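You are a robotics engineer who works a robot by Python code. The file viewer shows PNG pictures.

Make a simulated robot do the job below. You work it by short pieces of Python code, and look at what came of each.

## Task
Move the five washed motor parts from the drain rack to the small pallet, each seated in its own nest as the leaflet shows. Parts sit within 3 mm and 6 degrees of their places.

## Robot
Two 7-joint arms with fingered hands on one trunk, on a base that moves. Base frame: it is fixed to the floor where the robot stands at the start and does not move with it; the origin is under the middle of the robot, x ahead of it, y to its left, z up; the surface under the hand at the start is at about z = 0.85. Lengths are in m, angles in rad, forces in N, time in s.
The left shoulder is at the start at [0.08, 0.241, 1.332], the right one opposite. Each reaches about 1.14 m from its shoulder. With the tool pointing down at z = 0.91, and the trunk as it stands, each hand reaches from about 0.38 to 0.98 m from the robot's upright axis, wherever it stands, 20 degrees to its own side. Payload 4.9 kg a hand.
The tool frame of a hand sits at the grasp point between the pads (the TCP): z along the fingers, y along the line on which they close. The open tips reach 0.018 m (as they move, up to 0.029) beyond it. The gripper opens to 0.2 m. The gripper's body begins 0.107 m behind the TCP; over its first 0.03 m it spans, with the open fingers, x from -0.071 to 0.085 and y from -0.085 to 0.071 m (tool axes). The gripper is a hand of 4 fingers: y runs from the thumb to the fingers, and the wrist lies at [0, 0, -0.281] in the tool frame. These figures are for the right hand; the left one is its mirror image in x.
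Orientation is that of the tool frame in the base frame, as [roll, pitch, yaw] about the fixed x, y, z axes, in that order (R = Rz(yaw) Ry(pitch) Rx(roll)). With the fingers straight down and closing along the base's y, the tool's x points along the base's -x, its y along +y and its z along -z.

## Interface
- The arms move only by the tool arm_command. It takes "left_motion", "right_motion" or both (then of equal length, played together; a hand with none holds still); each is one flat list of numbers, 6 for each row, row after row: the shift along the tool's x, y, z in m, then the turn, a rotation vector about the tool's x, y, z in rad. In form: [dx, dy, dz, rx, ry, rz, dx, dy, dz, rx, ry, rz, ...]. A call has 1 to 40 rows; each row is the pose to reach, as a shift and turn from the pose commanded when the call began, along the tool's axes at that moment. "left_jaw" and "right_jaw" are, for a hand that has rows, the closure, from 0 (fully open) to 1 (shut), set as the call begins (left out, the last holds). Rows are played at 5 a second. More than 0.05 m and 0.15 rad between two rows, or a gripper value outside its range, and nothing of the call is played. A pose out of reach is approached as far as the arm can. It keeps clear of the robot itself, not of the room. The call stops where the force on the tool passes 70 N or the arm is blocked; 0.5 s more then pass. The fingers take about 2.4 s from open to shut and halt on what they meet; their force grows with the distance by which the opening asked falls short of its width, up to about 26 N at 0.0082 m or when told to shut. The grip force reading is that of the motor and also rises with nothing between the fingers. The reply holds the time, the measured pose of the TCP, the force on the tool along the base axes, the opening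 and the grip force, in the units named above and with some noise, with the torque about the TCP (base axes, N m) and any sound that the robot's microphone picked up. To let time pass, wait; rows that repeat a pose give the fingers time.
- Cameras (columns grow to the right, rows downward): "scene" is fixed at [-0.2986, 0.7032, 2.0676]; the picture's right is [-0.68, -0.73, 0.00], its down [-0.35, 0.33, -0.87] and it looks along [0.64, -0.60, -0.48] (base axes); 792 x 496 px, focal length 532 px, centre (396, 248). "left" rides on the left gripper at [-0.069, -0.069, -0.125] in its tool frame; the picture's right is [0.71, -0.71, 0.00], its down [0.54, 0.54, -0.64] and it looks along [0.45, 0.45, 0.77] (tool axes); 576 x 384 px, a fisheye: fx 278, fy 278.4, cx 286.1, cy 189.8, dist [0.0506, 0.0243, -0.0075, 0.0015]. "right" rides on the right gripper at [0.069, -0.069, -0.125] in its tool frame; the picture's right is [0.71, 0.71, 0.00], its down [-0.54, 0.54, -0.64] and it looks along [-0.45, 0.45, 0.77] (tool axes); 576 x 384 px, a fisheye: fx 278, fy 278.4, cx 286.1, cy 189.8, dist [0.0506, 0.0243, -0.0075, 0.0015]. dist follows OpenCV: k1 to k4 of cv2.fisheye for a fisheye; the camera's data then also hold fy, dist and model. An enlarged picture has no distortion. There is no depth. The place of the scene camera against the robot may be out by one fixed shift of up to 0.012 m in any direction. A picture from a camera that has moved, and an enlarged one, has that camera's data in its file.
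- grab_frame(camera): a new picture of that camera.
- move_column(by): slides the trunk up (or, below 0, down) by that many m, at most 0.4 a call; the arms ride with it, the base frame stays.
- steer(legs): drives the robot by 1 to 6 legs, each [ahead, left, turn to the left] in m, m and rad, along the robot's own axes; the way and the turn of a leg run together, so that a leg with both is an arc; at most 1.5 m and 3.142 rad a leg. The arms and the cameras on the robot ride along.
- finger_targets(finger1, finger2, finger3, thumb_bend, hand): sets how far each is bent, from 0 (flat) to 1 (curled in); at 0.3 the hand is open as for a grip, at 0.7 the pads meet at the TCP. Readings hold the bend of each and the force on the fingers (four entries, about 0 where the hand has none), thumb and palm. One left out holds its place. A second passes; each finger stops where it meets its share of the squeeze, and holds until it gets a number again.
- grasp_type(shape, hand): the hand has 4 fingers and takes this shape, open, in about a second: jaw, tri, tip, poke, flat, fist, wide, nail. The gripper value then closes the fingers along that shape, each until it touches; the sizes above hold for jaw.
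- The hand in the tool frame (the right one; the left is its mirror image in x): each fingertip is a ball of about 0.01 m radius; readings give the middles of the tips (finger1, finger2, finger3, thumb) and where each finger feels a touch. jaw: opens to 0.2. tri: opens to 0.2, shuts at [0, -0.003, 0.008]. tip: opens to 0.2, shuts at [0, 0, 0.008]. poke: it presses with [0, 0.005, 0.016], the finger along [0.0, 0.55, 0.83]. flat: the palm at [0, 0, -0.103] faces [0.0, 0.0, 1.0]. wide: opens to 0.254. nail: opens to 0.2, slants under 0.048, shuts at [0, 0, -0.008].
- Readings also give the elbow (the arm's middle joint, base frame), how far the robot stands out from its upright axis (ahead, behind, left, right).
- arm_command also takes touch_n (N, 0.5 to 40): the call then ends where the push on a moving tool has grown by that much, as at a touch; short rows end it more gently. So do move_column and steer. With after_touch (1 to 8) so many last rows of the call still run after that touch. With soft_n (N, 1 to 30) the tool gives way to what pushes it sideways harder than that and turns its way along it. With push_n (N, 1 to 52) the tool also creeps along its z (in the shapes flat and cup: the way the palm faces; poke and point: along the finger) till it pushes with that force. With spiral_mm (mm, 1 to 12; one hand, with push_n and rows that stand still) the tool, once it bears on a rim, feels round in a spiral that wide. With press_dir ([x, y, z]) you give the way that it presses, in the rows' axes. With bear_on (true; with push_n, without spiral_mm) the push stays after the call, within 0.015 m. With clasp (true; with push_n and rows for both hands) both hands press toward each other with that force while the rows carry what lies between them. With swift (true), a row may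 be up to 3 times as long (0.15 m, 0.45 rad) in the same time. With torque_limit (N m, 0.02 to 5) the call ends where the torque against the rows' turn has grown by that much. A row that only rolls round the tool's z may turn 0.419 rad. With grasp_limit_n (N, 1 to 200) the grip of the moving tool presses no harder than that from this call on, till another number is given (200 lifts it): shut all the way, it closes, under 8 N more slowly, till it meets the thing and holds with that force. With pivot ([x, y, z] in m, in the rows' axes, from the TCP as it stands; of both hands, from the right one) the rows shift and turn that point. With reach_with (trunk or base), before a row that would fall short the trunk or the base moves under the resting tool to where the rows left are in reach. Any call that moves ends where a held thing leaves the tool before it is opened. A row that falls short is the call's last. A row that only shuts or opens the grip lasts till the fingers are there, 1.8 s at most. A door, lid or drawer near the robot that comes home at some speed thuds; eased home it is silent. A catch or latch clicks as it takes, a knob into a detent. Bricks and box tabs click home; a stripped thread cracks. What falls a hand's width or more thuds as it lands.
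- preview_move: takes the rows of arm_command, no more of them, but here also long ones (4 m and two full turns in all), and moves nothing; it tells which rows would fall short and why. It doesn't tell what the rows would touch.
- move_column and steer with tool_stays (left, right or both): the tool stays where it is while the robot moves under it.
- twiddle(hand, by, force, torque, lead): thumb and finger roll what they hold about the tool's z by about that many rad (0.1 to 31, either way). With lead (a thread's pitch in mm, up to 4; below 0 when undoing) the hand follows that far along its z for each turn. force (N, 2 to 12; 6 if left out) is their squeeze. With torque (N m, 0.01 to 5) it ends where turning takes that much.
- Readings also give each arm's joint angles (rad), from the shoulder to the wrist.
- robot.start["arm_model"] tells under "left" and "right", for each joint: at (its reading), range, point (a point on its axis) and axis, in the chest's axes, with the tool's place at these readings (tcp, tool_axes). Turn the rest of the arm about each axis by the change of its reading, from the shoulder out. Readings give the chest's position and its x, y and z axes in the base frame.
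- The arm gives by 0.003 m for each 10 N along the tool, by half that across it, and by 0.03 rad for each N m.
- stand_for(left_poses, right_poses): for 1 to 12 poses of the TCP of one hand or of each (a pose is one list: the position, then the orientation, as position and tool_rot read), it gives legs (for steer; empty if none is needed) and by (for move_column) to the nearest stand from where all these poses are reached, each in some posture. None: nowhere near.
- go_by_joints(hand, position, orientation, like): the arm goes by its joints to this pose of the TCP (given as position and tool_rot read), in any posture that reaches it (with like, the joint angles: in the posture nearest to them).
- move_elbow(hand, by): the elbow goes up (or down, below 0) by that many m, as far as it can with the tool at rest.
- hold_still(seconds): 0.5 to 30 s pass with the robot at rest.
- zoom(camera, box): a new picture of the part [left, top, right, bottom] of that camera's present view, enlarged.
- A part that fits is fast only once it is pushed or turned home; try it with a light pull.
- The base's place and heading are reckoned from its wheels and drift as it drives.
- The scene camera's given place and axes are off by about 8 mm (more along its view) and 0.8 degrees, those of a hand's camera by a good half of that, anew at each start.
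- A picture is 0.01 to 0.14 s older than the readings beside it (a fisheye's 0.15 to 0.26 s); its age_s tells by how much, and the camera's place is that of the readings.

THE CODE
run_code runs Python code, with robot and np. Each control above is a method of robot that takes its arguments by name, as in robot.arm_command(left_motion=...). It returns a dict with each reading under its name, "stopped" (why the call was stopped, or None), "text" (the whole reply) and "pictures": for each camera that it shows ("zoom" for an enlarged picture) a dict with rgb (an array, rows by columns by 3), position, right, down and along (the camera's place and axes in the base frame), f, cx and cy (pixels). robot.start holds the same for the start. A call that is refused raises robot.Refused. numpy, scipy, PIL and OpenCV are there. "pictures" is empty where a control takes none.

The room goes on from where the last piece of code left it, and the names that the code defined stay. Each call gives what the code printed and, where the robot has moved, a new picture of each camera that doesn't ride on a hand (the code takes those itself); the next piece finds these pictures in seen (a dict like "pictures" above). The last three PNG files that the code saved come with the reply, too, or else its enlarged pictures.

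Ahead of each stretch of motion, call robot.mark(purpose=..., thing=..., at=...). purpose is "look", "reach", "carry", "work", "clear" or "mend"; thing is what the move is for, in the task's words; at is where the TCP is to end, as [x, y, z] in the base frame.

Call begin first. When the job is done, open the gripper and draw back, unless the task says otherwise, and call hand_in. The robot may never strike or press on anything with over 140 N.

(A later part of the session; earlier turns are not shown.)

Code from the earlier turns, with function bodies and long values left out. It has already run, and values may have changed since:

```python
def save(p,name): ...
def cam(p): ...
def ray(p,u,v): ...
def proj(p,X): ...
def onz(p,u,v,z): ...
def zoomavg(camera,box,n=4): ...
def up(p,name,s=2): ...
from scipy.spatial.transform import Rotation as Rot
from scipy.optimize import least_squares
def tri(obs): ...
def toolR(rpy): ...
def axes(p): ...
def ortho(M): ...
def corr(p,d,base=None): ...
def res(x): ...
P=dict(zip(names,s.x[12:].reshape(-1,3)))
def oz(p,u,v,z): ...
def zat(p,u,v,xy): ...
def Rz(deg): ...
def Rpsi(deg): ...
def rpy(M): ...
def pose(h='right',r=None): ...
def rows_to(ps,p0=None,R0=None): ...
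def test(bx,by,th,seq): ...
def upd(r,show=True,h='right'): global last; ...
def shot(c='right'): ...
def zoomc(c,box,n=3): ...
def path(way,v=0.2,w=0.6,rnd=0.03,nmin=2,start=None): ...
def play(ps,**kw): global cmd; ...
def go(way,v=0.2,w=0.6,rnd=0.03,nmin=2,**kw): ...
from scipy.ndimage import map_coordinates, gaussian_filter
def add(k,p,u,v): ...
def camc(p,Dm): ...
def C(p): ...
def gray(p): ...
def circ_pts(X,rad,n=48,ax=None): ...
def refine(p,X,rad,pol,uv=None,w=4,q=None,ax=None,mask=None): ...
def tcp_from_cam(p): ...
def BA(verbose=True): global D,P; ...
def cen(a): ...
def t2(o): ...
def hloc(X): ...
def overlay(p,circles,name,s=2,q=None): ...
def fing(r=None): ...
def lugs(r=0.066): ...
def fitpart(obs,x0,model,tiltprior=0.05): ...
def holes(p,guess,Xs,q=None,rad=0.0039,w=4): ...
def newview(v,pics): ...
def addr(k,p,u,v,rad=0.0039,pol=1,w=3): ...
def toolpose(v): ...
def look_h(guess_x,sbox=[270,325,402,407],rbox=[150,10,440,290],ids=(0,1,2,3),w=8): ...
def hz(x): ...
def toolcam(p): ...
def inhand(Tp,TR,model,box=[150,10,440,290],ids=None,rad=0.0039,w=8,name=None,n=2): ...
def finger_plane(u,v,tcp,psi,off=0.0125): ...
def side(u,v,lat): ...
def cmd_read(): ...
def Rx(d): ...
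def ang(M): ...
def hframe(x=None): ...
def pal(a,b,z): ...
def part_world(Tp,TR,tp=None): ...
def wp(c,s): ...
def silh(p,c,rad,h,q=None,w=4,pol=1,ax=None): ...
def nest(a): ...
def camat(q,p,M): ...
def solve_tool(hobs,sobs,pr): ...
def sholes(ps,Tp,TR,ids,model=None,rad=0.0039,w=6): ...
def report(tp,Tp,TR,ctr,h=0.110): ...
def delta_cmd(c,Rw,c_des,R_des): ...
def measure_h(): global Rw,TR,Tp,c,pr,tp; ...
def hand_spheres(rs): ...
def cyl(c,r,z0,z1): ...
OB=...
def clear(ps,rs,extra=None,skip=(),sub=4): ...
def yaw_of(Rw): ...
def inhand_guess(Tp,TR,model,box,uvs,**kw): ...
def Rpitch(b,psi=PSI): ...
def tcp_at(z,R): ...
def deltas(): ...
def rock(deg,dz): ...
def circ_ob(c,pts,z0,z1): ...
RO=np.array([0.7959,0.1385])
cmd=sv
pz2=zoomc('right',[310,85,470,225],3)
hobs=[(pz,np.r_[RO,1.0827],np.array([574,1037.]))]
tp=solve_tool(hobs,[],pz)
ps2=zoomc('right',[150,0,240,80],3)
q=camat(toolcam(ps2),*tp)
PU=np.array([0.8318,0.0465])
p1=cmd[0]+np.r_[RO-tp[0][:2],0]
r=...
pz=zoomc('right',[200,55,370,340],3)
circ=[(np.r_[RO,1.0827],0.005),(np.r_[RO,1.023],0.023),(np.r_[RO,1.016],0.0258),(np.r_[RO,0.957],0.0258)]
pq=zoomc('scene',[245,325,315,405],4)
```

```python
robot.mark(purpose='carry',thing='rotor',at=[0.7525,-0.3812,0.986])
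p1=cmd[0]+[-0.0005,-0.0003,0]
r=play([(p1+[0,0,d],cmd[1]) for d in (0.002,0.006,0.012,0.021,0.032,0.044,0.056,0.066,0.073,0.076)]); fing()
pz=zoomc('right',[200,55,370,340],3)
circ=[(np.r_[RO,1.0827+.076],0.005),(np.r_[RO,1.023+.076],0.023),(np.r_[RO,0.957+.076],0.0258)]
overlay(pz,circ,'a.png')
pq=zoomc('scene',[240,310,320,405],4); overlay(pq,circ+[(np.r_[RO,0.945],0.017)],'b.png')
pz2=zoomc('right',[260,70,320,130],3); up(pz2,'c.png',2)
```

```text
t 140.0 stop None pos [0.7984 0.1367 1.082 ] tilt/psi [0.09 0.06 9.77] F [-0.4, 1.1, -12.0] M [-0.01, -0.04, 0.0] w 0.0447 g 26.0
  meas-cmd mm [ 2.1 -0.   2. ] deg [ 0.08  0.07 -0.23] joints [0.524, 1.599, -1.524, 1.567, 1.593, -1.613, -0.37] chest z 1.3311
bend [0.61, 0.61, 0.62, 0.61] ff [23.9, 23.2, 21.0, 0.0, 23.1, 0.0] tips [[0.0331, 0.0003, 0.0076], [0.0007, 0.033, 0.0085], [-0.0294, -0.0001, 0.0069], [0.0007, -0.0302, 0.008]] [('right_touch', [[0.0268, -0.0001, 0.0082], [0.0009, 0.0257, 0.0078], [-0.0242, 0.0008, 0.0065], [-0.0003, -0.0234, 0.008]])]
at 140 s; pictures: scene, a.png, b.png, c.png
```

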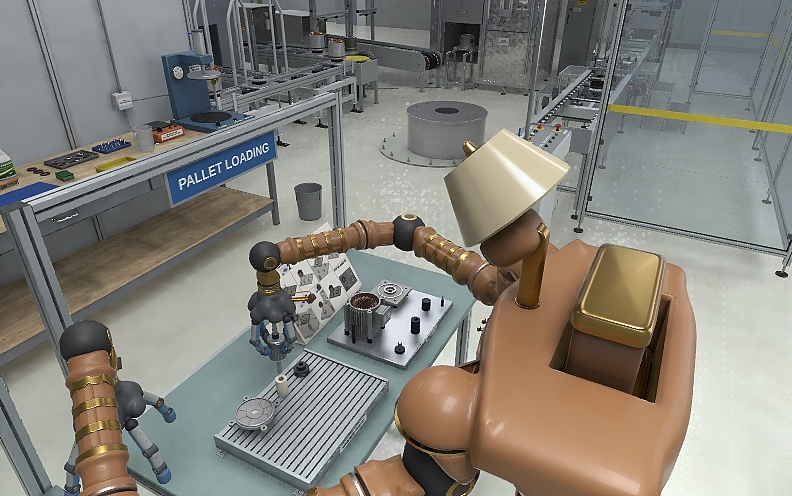

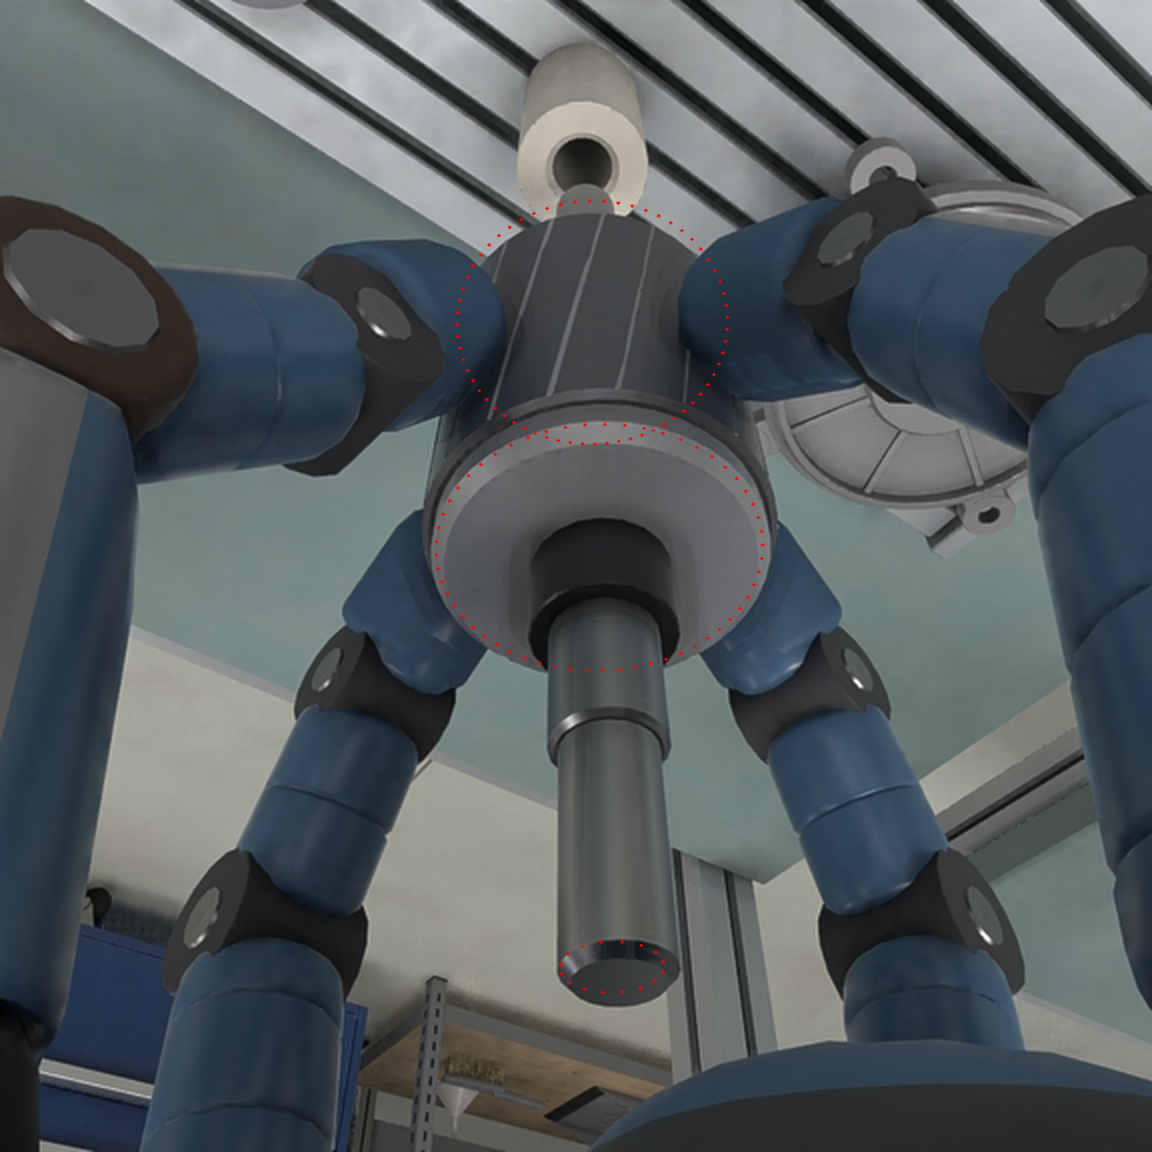

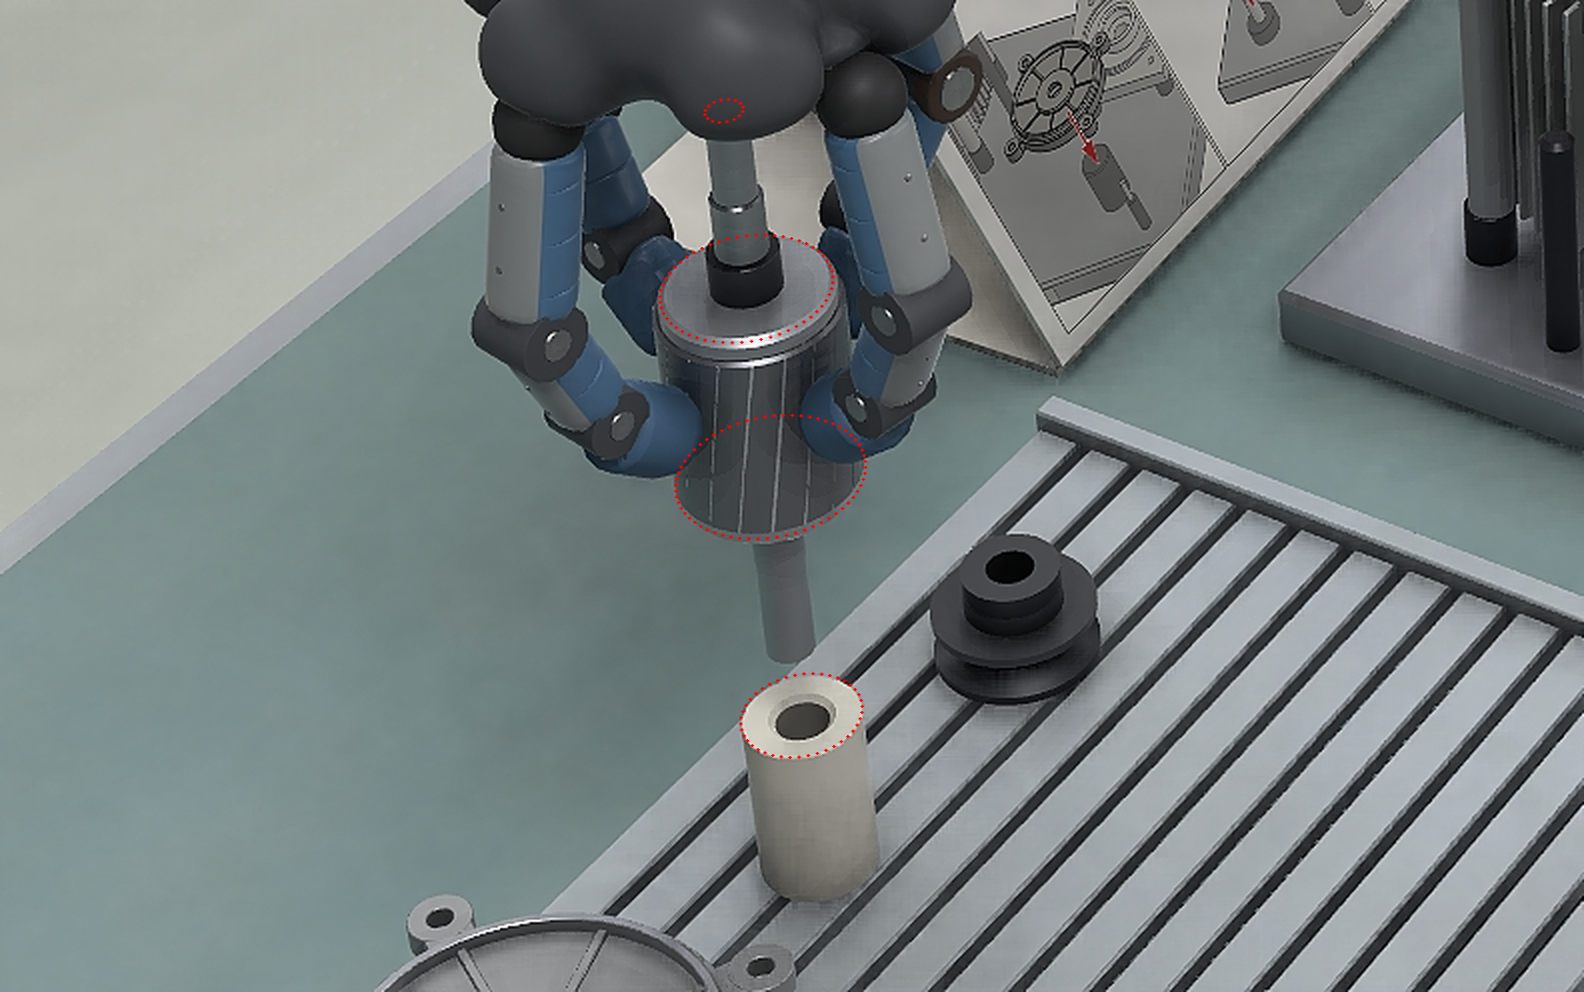

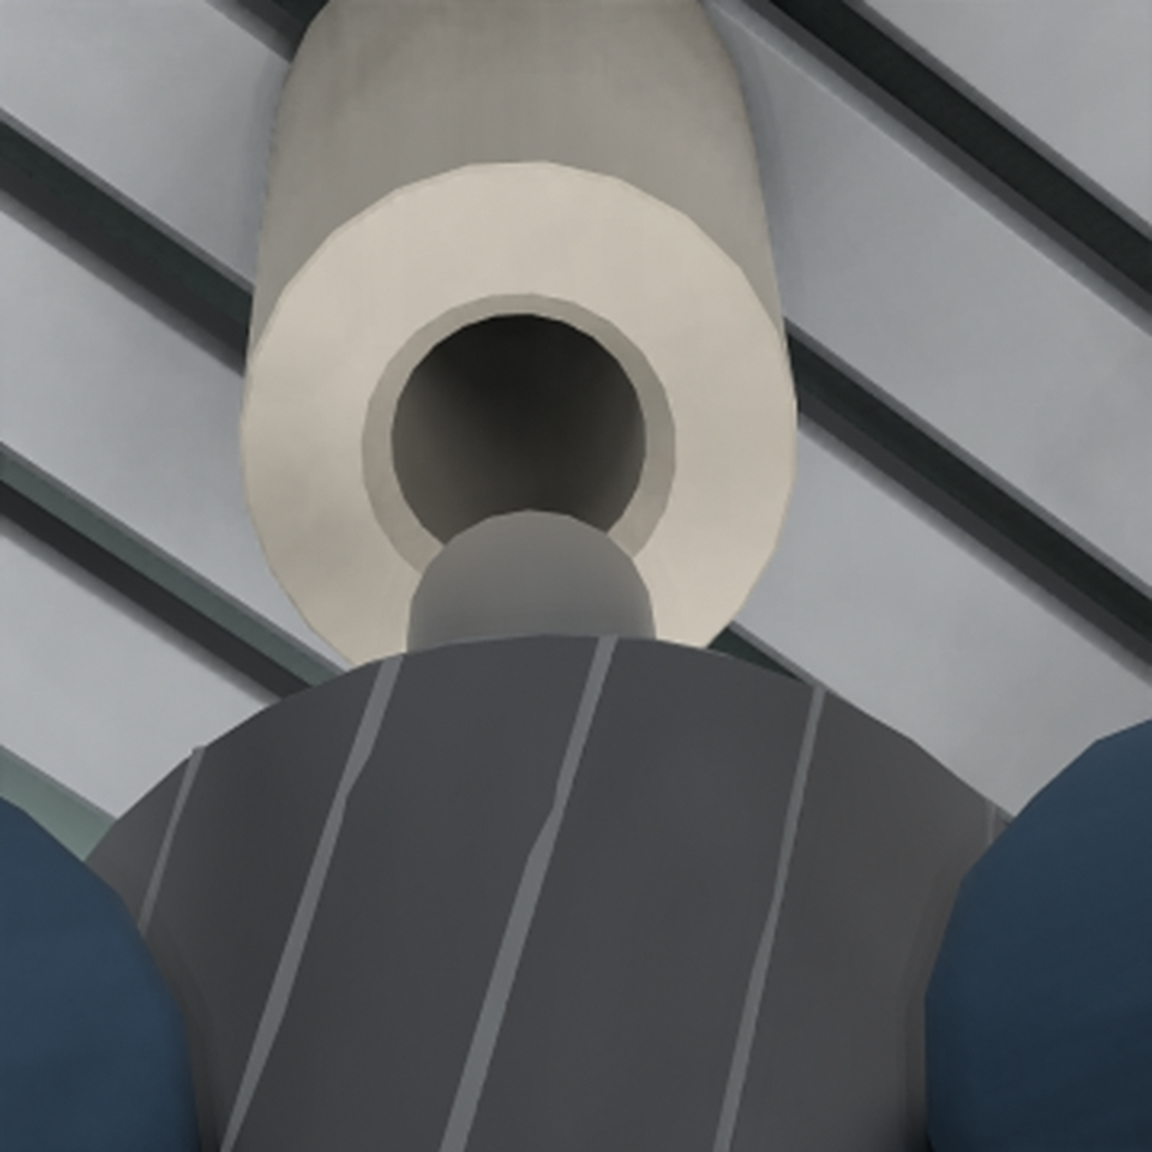

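```python
def arcfit(p,q,X,rad,ax,w=6,pol=0,sel=None,uv=None):
    """centre (2x px) of a partly seen circle; sel(normal)->mask"""
    c0=proj(q,X)[0]; e=proj(q,circ_pts(X,rad,72,ax))-c0
    t=np.roll(e,-1,0)-np.roll(e,1,0); n=np.stack([t[:,1],-t[:,0]],1); n/=np.linalg.norm(n,axis=1)[:,None]; n*=np.sign((n*e).sum(1))[:,None]
    m=sel(n); e,n=e[m],n[m]; c=np.array(uv)/2. if uv is not None else c0.copy()
    for ww in (w,max(2,w/2)):
        s=np.arange(-ww,ww+.01,.25); pts=(c+e)[:,None]+s[None,:,None]*n[:,None]
        I=map_coordinates(gray(p),[pts[...,1]-.5,pts[...,0]-.5],order=3,mode='nearest'); g=np.gradient(I,axis=1); g=g*pol if pol else abs(g)
        j=g.argmax(1); wt=np.clip(g.max(1),0,None); wt=np.minimum(wt/np.median(wt),1)*((j>0)&(j<len(s)-1)); off=s[j]
        x=least_squares(lambda x:(n@x-off)*wt,np.zeros(2),loss='cauchy',f_scale=0.4).x; c=c+x
    return c*2,np.median(abs(n@x-off))
# tool pose from the holder's mouth and the readings
hc,_,_=refine(pz2,np.r_[RO,0.945],0.0167,0,uv=(519,420),w=6)
tp=solve_tool([(pz2,np.r_[RO,0.945],hc)],[],pz2); print(tp[0])
qh=camat(toolcam(pz2),*tp)
X0=np.r_[RO,0.971]
for it in range(2):
    uh,eh=arcfit(pz2,qh,X0,0.007,None,sel=lambda n:n[:,1]<-0.1,uv=(530,628))
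    us,es=arcfit(pq,C(pq),X0,0.007,None,w=3,sel=lambda n:n[:,1]>0.0,uv=(791,646))
    s=least_squares(lambda X:np.r_[(proj(qh,X)[0]*2-uh)/6,(proj(C(pq),X)[0]*2-us)/1.0],X0,x_scale=0.001); X0=s.x
print('tip',X0,np.round(s.fun,2),eh,es)
Ltip=tp[1].T@(X0-tp[0]); print('tip in tool',Ltip*1000)
qz=toolcam(pz); ut,_,_=refine(pz,np.array([0.002,0.001,-0.077]),0.005,0,uv=(619,981),q=qz,w=3,ax=np.eye(3))
d_=ray(qz,ut[0]/2,ut[1]/2); d_=d_[1] if isinstance(d_,tuple) else d_
Ltop=onz(qz,ut[0]/2,ut[1]/2,-0.0772); print('top in tool',Ltop*1000,ut)
```

```text
tool fit: shift mm [-0.1  1.7  0.1] rot deg [-0.04  0.13 -0.04] sd [0.35 0.36 0.87] [0.1  0.13 0.09] res [0.1 0.1]
[0.798  0.1395 1.0824]
tip [0.796  0.1399 0.972 ] [ 0.77 -3.81 -3.18 -1.23] 0.2786858389368033 0.12486927968442864
tip in tool [  2.0481   0.3357 110.4354]
top in tool [  1.1681   2.9583 -77.2   ] [619.2448 983.6175]
at 140 s; pictures: none, as the robot has not moved
```

```python
SO=np.r_[P['rotm'][:2],0.927]
axl=Ltip-np.array([0.0018,0.0014,0.008]); axl/=np.linalg.norm(axl)
def upright(R,axl):
    a=R@axl; v_=np.cross(a,[0,0,-1.]); return Rot.from_rotvec(v_).as_matrix()@R
Rt=upright(Rpsi(10),axl*0.7+np.array([0,0,0.3])); pt=SO+[0,0,0.009]-Rt@Ltip
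ext=np.array([[0.002,0.001,z,0.026] for z in (-0.005,0.015,0.03)]+[[0.002,0,z,0.008] for z in (0.06,0.08,0.103)])
way=[(np.array([0.728,-0.23,1.09]),Rpsi(10)),(np.r_[pt[:2],1.082],Rt),(pt,Rt)]
ps_=path(way,v=0.2,w=0.5,rnd=[0.1,0.02]); print(len(ps_),pt); OB.pop('rotor'); clear(ps_,0.032,ext)
r=play(ps_); fing()
pz2=zoomc('right',[255,70,325,140],3); up(pz2,'a.png',2)
u,v=proj(C(shot('scene')),SO+[0,0,0.02])[0]
pq=zoomc('scene',[u-40,v-30,u+40,v+20],4); overlay(pq,[(SO,0.0167),(pose()[0]+pose()[1]@Ltip,0.007)],'b.png')
```

```text
17 [ 0.7546 -0.382   1.0464]
  clear mm {'holder': (23, 0), 'socket': (8, 16)}
t 144.5 stop None pos [ 0.7547 -0.3833  1.0464] tilt/psi [0.44 0.   9.89] F [-0.2, 0.4, -12.4] M [-0.03, 0.01, -0.01] w 0.0447 g 25.2
  meas-cmd mm [ 0.1 -1.3 -0. ] deg [ 0.    0.1  -0.11] joints [1.559, 1.511, -1.534, 1.948, 1.534, -1.62, -1.03] chest z 1.3346
bend [0.61, 0.61, 0.62, 0.61] ff [22.4, 24.1, 21.1, 0.0, 22.9, 0.0] tips [[0.0327, 0.0005, 0.0078], [0.0007, 0.033, 0.0085], [-0.0309, 0.0004, 0.0074], [-0.0002, -0.0304, 0.0073]] [('right_touch', [[0.0272, 0.0006, 0.0072], [0.0011, 0.0266, 0.0081], [-0.0243, 0.0015, 0.0069], [-0.0001, -0.0236, 0.0085]])]
at 145 s; pictures: scene, a.png, b.png
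```

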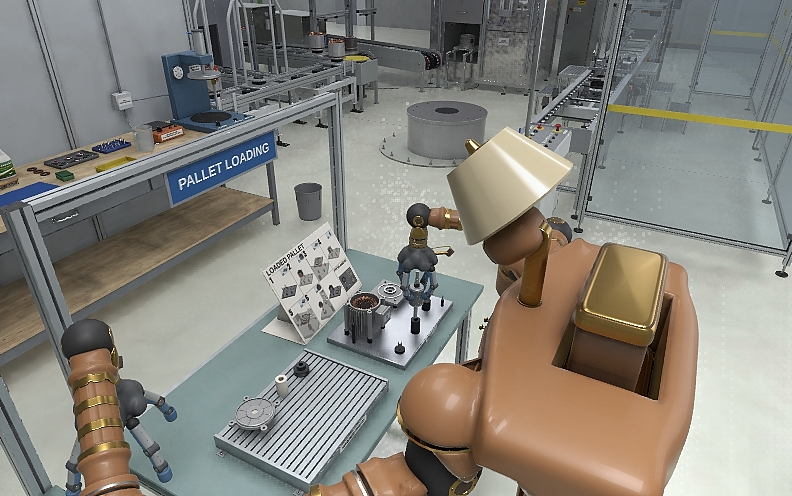

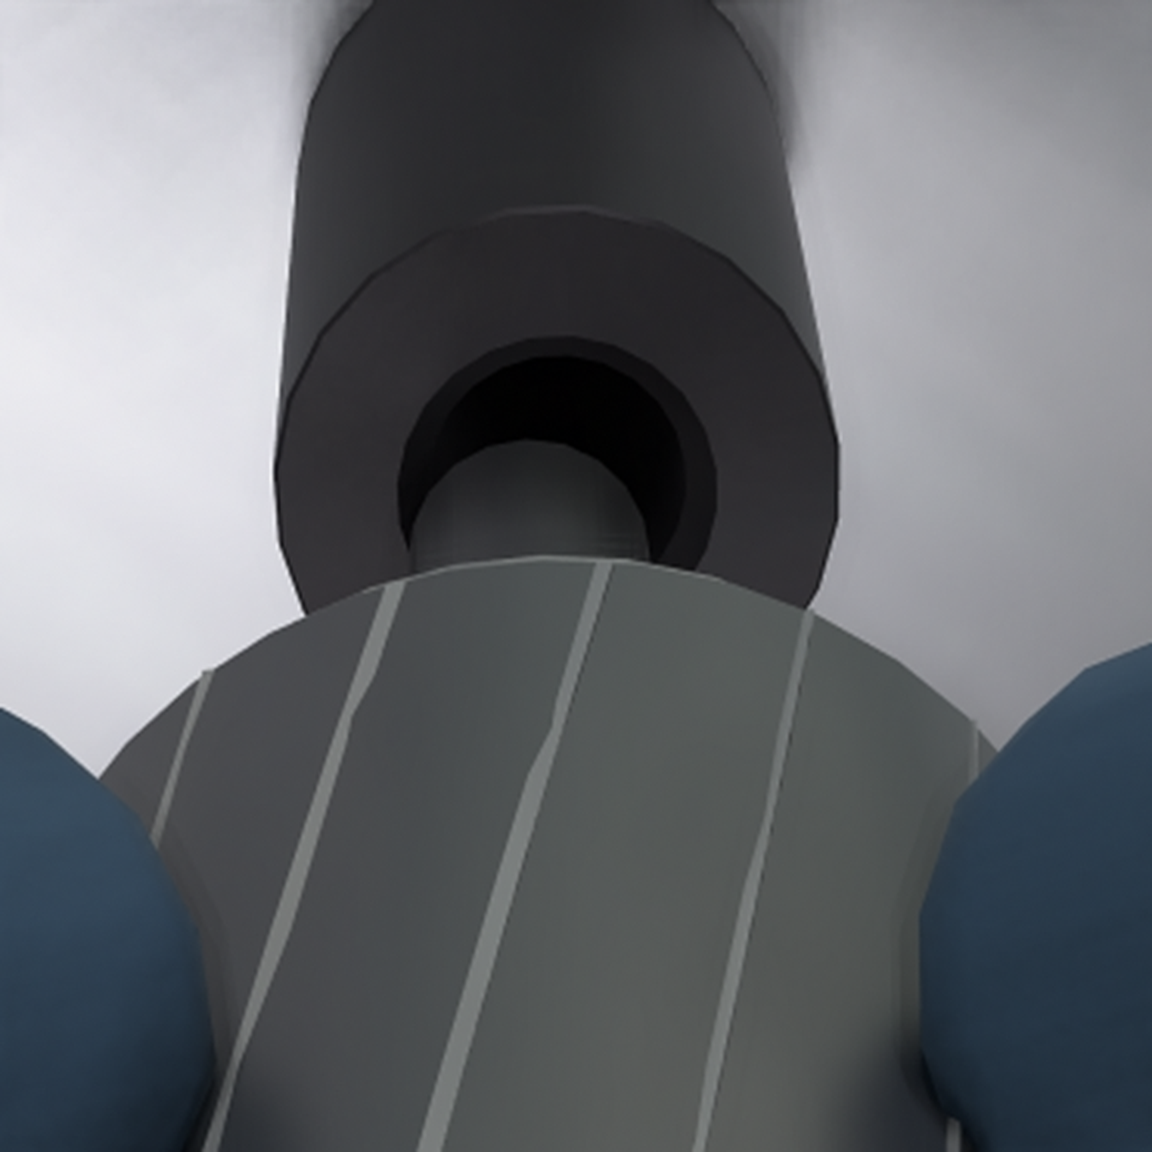

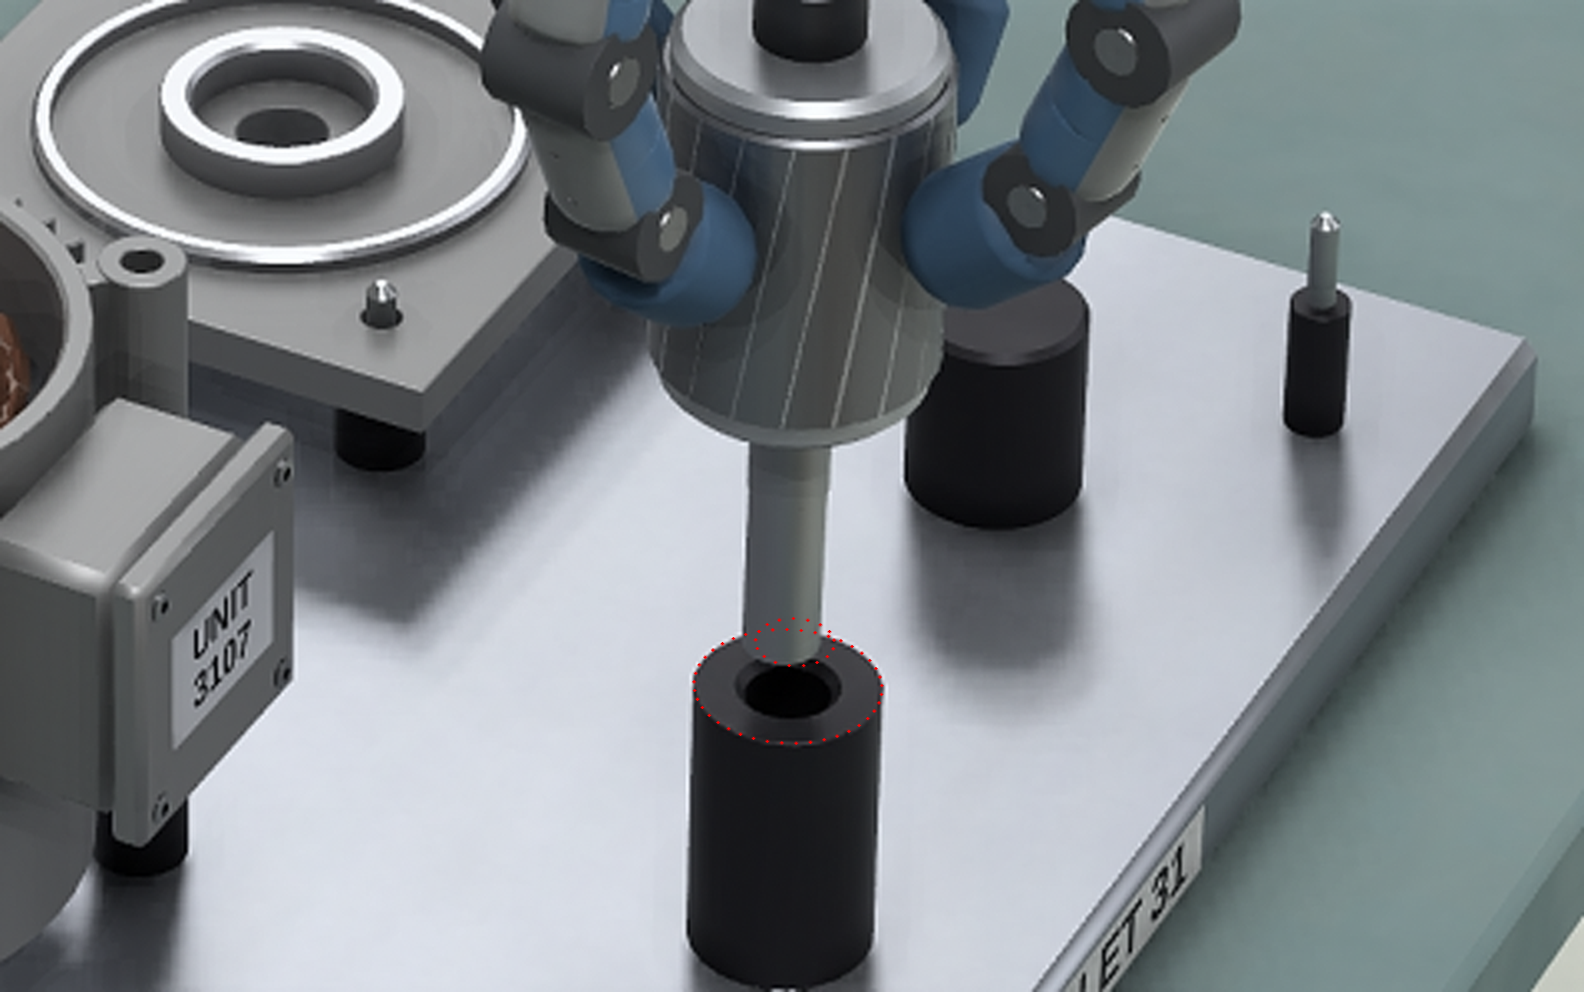

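```python
hc,rr,e=refine(pz2,SO,0.0167,0,uv=(557,480),w=6); print(hc,rr,e)
tp=solve_tool([(pz2,SO,hc)],[],pz2); qh=camat(toolcam(pz2),*tp)
sc_,rr,e=refine(pq,SO,0.0094,0,w=3); print('scene mouth',sc_-proj(C(pq),SO)[0]*2,rr)
X0=SO+[0,0,0.011]
for it in range(2):
    uh,eh=arcfit(pz2,qh,X0,0.007,None,sel=lambda n:n[:,1]<-0.1,uv=(531,556))
    us,es=arcfit(pq,C(pq),X0,0.007,None,w=3,sel=lambda n:n[:,1]>0.0,uv=(782,640))
    s=least_squares(lambda X:np.r_[(proj(qh,X)[0]*2-uh)/4,(proj(C(pq),X)[0]*2-us)/1.0],X0,x_scale=0.001); X0=s.x
print('tip - socket mm',np.round((X0-SO)*1000,2),np.round(s.fun,2),eh,es)
g=tp[0]+tp[1]@np.array([0.001,0.0014,0.008]); print('grip centre - socket',np.round((g-SO)*1000,2))
# body top in the scene picture
ub,rr,e=refine(pq,np.r_[g[:2],X0[2]+0.128],0.0235,0,uv=(811,42),w=4,mask=None)
overlay(pq,[(SO,0.0167),(X0,0.007)]+[(np.r_[SO[:2],X0[2]+h],r_) for h,r_ in ((0.061,0.0258),(0.120,0.0258),(0.127,0.023))],'b.png')
```

```text
[557.4462 495.5395] 0.016809166254346683 0.4248036948576513
  tool fit: shift mm [ 0.3 -1.3 -0.6] rot deg [-0.22  0.06 -0.01] sd [0.29 0.43 0.88] [0.15 0.1  0.08] res [-0.1 -0.1]
scene mouth [0.2634 0.319 ] 0.009469463145538612
tip - socket mm [ 2.14 -0.4   8.25] [-0.78  1.64  1.28  0.65] 0.24375271888435834 0.24603702818505635
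grip centre - socket [  1.23  -1.5  111.61]
at 145 s; pictures: b.png
```

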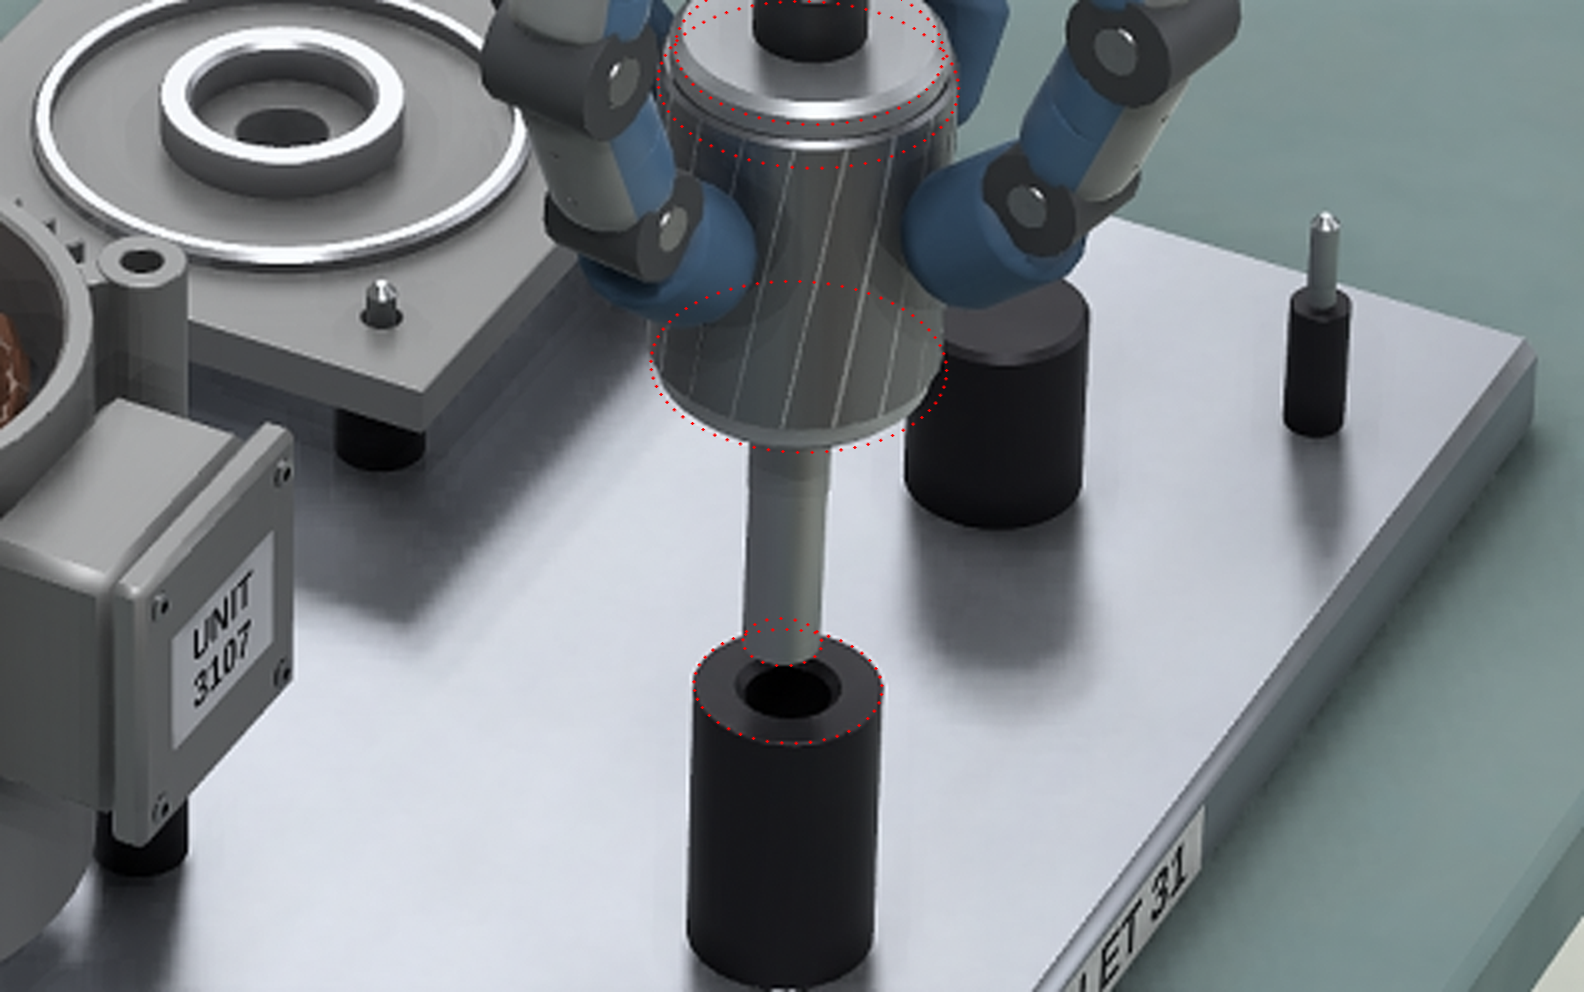

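```python
p1=cmd[0]+[-0.0019,0.0007,0]; R1=cmd[1]
dzs=[0.001,0.004,0.007,0.010,0.014,0.019,0.024,0.029,0.034,0.039,0.044,0.049,0.053,0.056,0.059,0.062,0.065]
r=play([(p1-[0,0,d],R1) for d in dzs],touch_n=12); fing()
cr=cmd_read(); print(cr[0],p1); cmd=[cr[0],R1] if r['stopped'] else cmd
pq=zoomc('scene',[u-40,v-30,u+40,v+20],4)
overlay(pq,[(SO,0.0167)]+[(np.r_[SO[:2],z-0.018],r_) for z,r_ in ((0.957,0.0258),(1.023,0.023))],'b.png')
```

```text
t 148.6 stop stopped in row 17 (right hand): the force on the tool changed by as much as was asked; the commanded pose now lies on the row's line, as far along as the tool got pos [ 0.7549 -0.3818  0.9884] tilt/psi [0.21 0.11 9.89] F [1.0, -3.1, -10.8] M [-0.14, -0.04, -0.01] w 0.0448 g 25.5
STOPPED; cmd not updated
  meas-cmd mm [  0.3   0.2 -58. ] deg [-0.24  0.17 -0.11] joints [1.559, 1.456, -1.616, 1.944, 1.449, -1.567, -1.028] chest z 1.3308
bend [0.61, 0.61, 0.62, 0.61] ff [22.5, 23.6, 23.0, 0.0, 25.2, 0.0] tips [[0.0327, 0.0005, 0.0078], [0.0003, 0.0326, 0.0074], [-0.0307, 0.0002, 0.007], [-0.0002, -0.0304, 0.0073]] [('right_touch', [[0.026, 0.0012, 0.0078], [-0.0001, 0.0272, 0.0075], [-0.0239, -0.0002, 0.0068], [0.0, -0.0242, 0.0084]])]
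[ 0.7524 -0.3806  0.9866] [ 0.7527 -0.3813  1.0464]
at 149 s; pictures: scene, b.png
```

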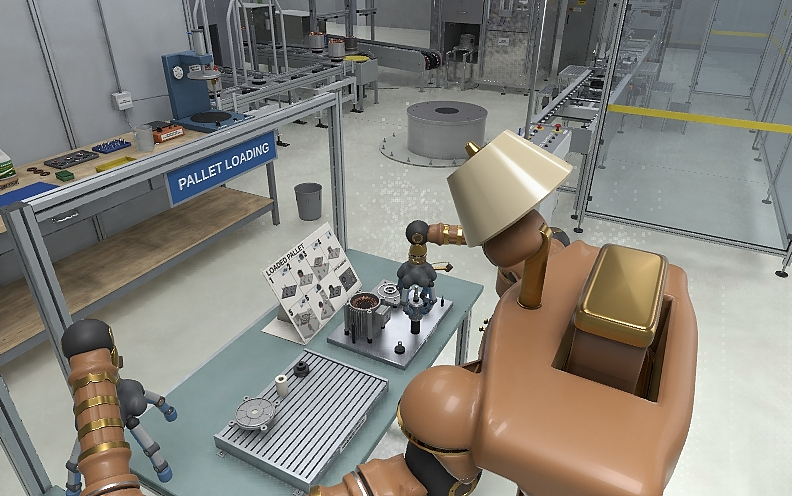

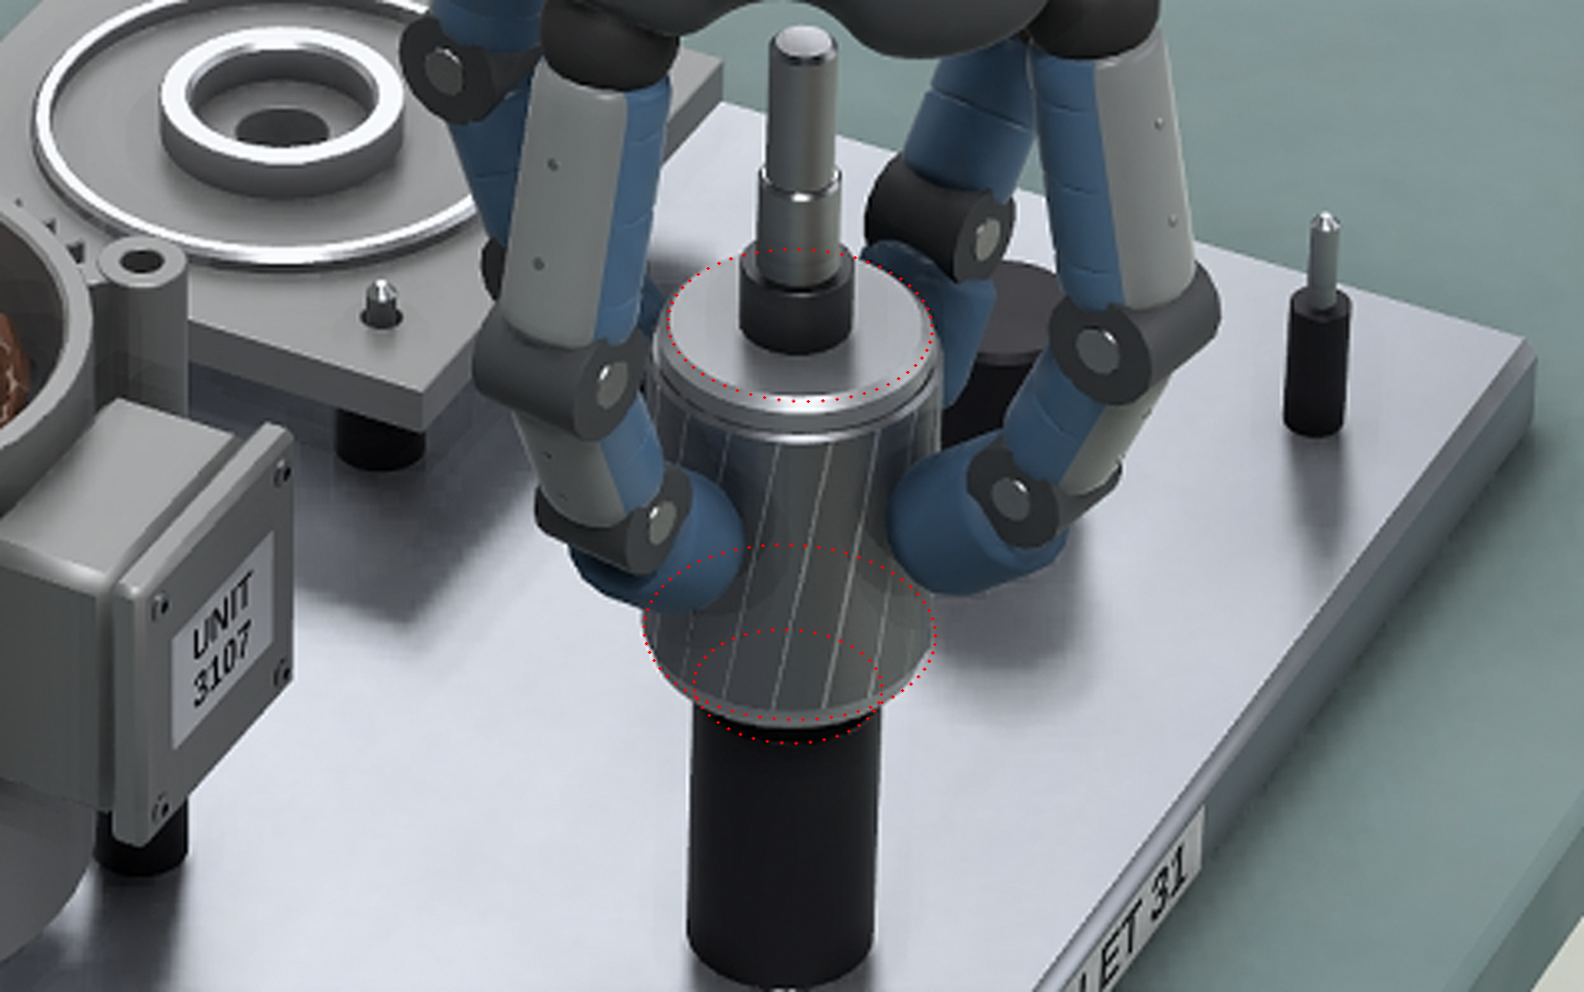

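```python
SH=cen('E'); print(SH)
SH=np.mean([P[k] for k in ('E1','E2','E3','E4')],0)
us,vs=proj(C(shot('scene')),SH)[0]
pq2=zoomc('scene',[us-38,vs-22,us+38,vs+28],4)
overlay(pq2,[(np.r_[SH[:2],0.9311],0.055),(np.r_[SH[:2],0.919],0.055),(np.r_[P['E3'][:2],0.919],0.0085),(np.r_[P['E2'][:2],0.919],0.0085)],'a.png')
OB['rotor']=[[SO[0],SO[1],0.0265,0.93,1.006],[SO[0],SO[1],0.011,1.0,1.02],[SO[0],SO[1],0.0075,1.01,1.066]]
OB['pulley']=[[PU[0],PU[1],0.0255,0.89,0.909],[PU[0],PU[1],0.0152,0.9,0.9225]]
pA=cmd[0].copy(); RA_=cmd[1]
way=[(pA+[0.001,0,0.135],Rpsi(10)),(np.r_[SH[:2]+[0,-0.05],1.04],Rpsi(34)),(np.r_[SH[:2],0.98],Rpsi(36.55)),(np.r_[SH[:2],0.9335],Rpsi(36.55))]
full=path(way,v=0.22,w=0.6,rnd=[0.035,0.05,0.02]); print(len(full)); clear([(pA,RA_)]+full,0.075)
print(robot.preview_move(right_motion=rows_to(full,*cmd))['text'][:200])
```

```text
[0.7424 0.2578 0.9311]
22
  clear mm {'holder': (19, 22), 'shield': (6, 22), 'housing': (34, 0), 'rotor': (24, 0)}
every row is in reach
right fingertips at the last pose, as now bent (base frame): [[0.717, 0.239, 0.927], [0.724, 0.284, 0.927], [0.768, 0.275, 0.928], [0.762, 0.233, 0.927]]
at 149 s; pictures: scene, a.png
```

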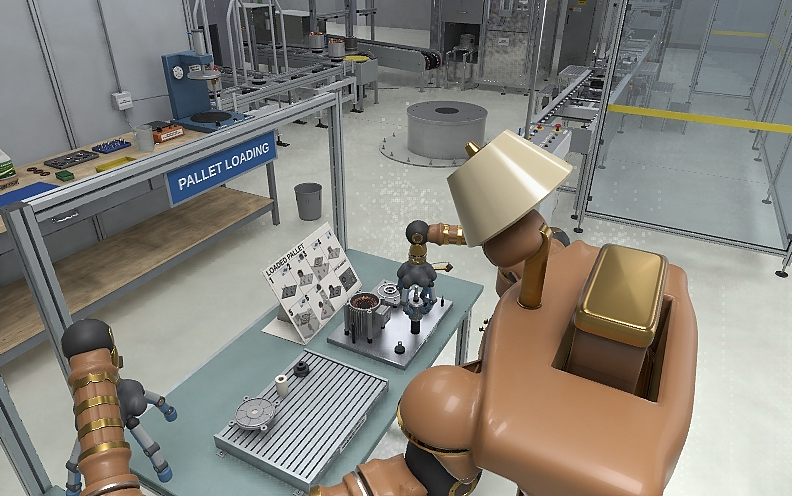

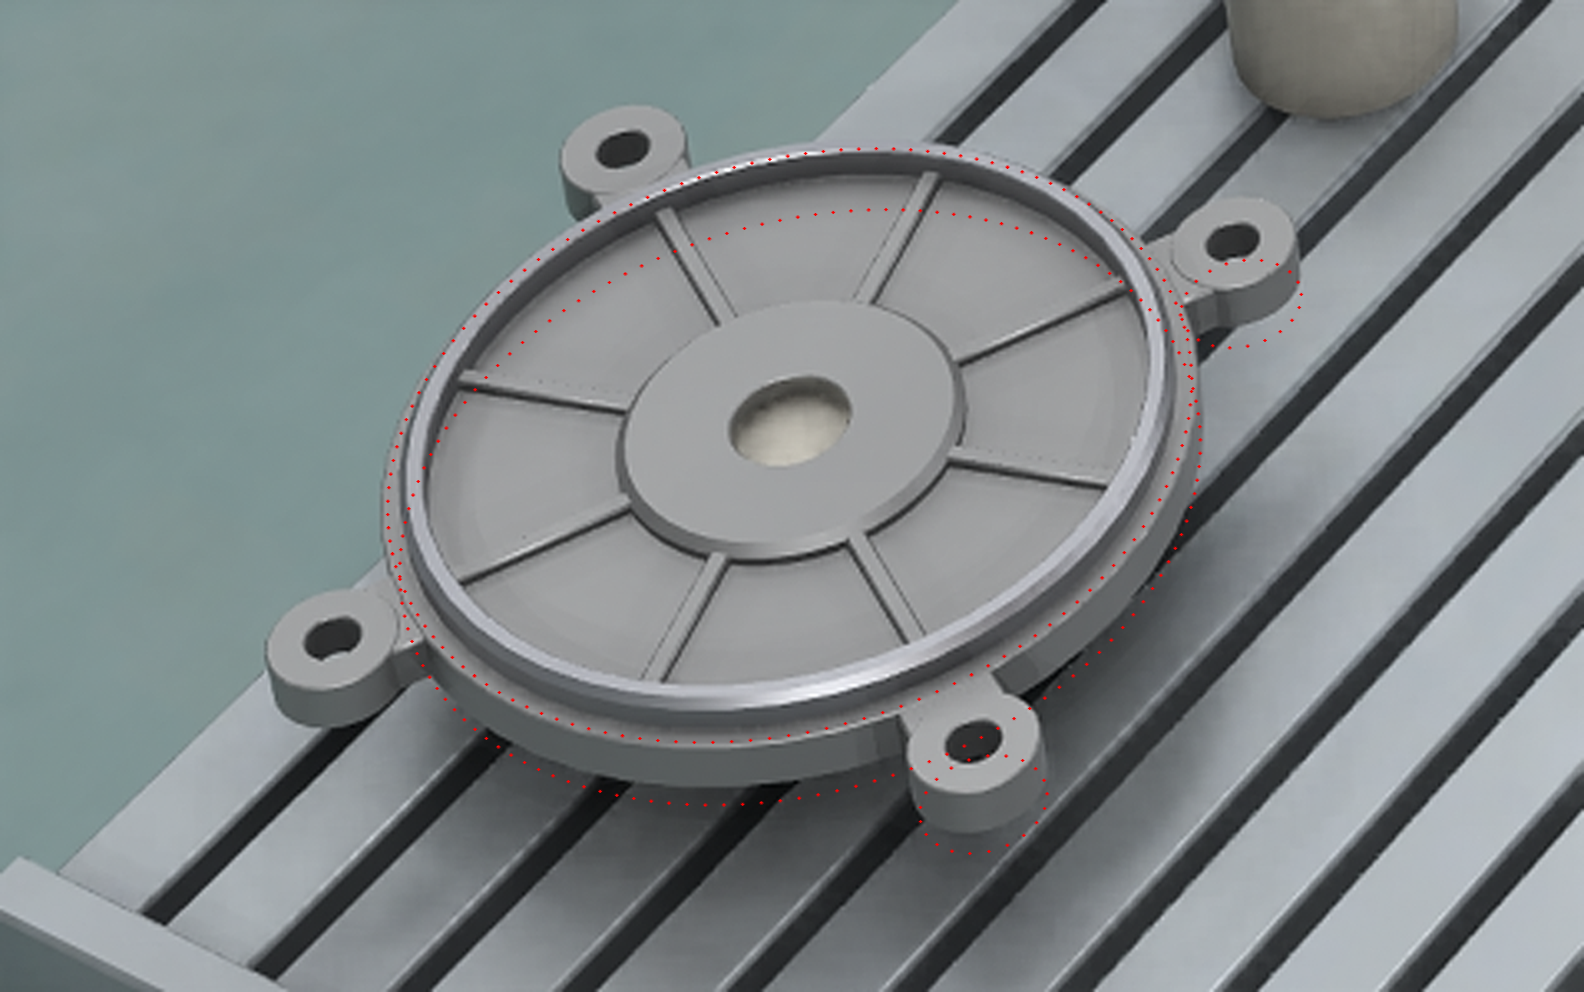

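```python
way[-1]=(np.r_[SH[:2],0.9355],Rpsi(36.55))
full=path(way,v=0.22,w=0.6,rnd=[0.035,0.05,0.02])
robot.mark(purpose='clear',thing='rotor',at=[float(a) for a in pA+[0,0,0.135]])
r=play([(pA-[0,0,0.001],RA_)]*3+full[:1],right_jaw=0.34)
robot.mark(purpose='reach',thing='end shield',at=[float(SH[0]),float(SH[1]),0.9346])
if r['stopped'] is None and r['right_width']>0.09:
    r=play(full[1:]); fing()
p,M=pose(); RS=Rz(-8.45)
SB=[150,40,430,325]
Tp,TR=inhand(M.T@(SH-p),M.T@RS,lugs(),box=SB,w=12,name='a.png'); deltas()
pp=zoomc('scene',[324,262,456,356],3); overlay(pp,[(SO,0.0167)]+[(np.r_[SO[:2],z-0.018],r_) for z,r_ in ((0.957,0.0258),(1.023,0.023),(1.0827,0.005))],'b.png')
```

```text
t 150.5 stop None pos [ 0.7528 -0.3796  0.9943] tilt/psi [ 0.49 -0.11  9.83] F [-0.5, -0.2, 0.2] M [0.01, -0.02, 0.0] w 0.1303 g 0.1
  meas-cmd mm [0.4 1.  0.4] deg [ 0.1  -0.01 -0.17] joints [1.56, 1.459, -1.604, 1.943, 1.461, -1.574, -1.033] chest z 1.3296
t 155.7 stop None pos [0.7444 0.2591 0.9372] tilt/psi [ 0.02  0.11 36.7 ] F [0.3, -0.1, -0.1] M [0.01, -0.01, -0.05] w 0.1309 g 0.2
  meas-cmd mm [2.  1.3 1.7] deg [-0.05  0.11  0.15] joints [0.272, 1.44, -1.649, 1.417, 1.45, -1.471, -0.728] chest z 1.3291
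bend [0.44, 0.44, 0.44, 0.45] ff [0.0, 0.1, 0.0, 0.0, 0.1, 0.1] tips [[0.0753, -0.0004, 0.0077], [-0.0002, 0.0757, 0.0078], [-0.0767, -0.0005, 0.0085], [0.0002, -0.0765, 0.0075]] []
  in hand mm [ 1.49 -1.19  6.71] axis tilt deg [-0.15  0.18] yaw -135.01 res 0.34
  tip heights over flange top (f1,f2,f3,th) mm [-1.2 -0.8 -1.6 -1. ] radii [73.8 76.9 78.2 75.3]
at 156 s; pictures: scene, a.png, b.png
```

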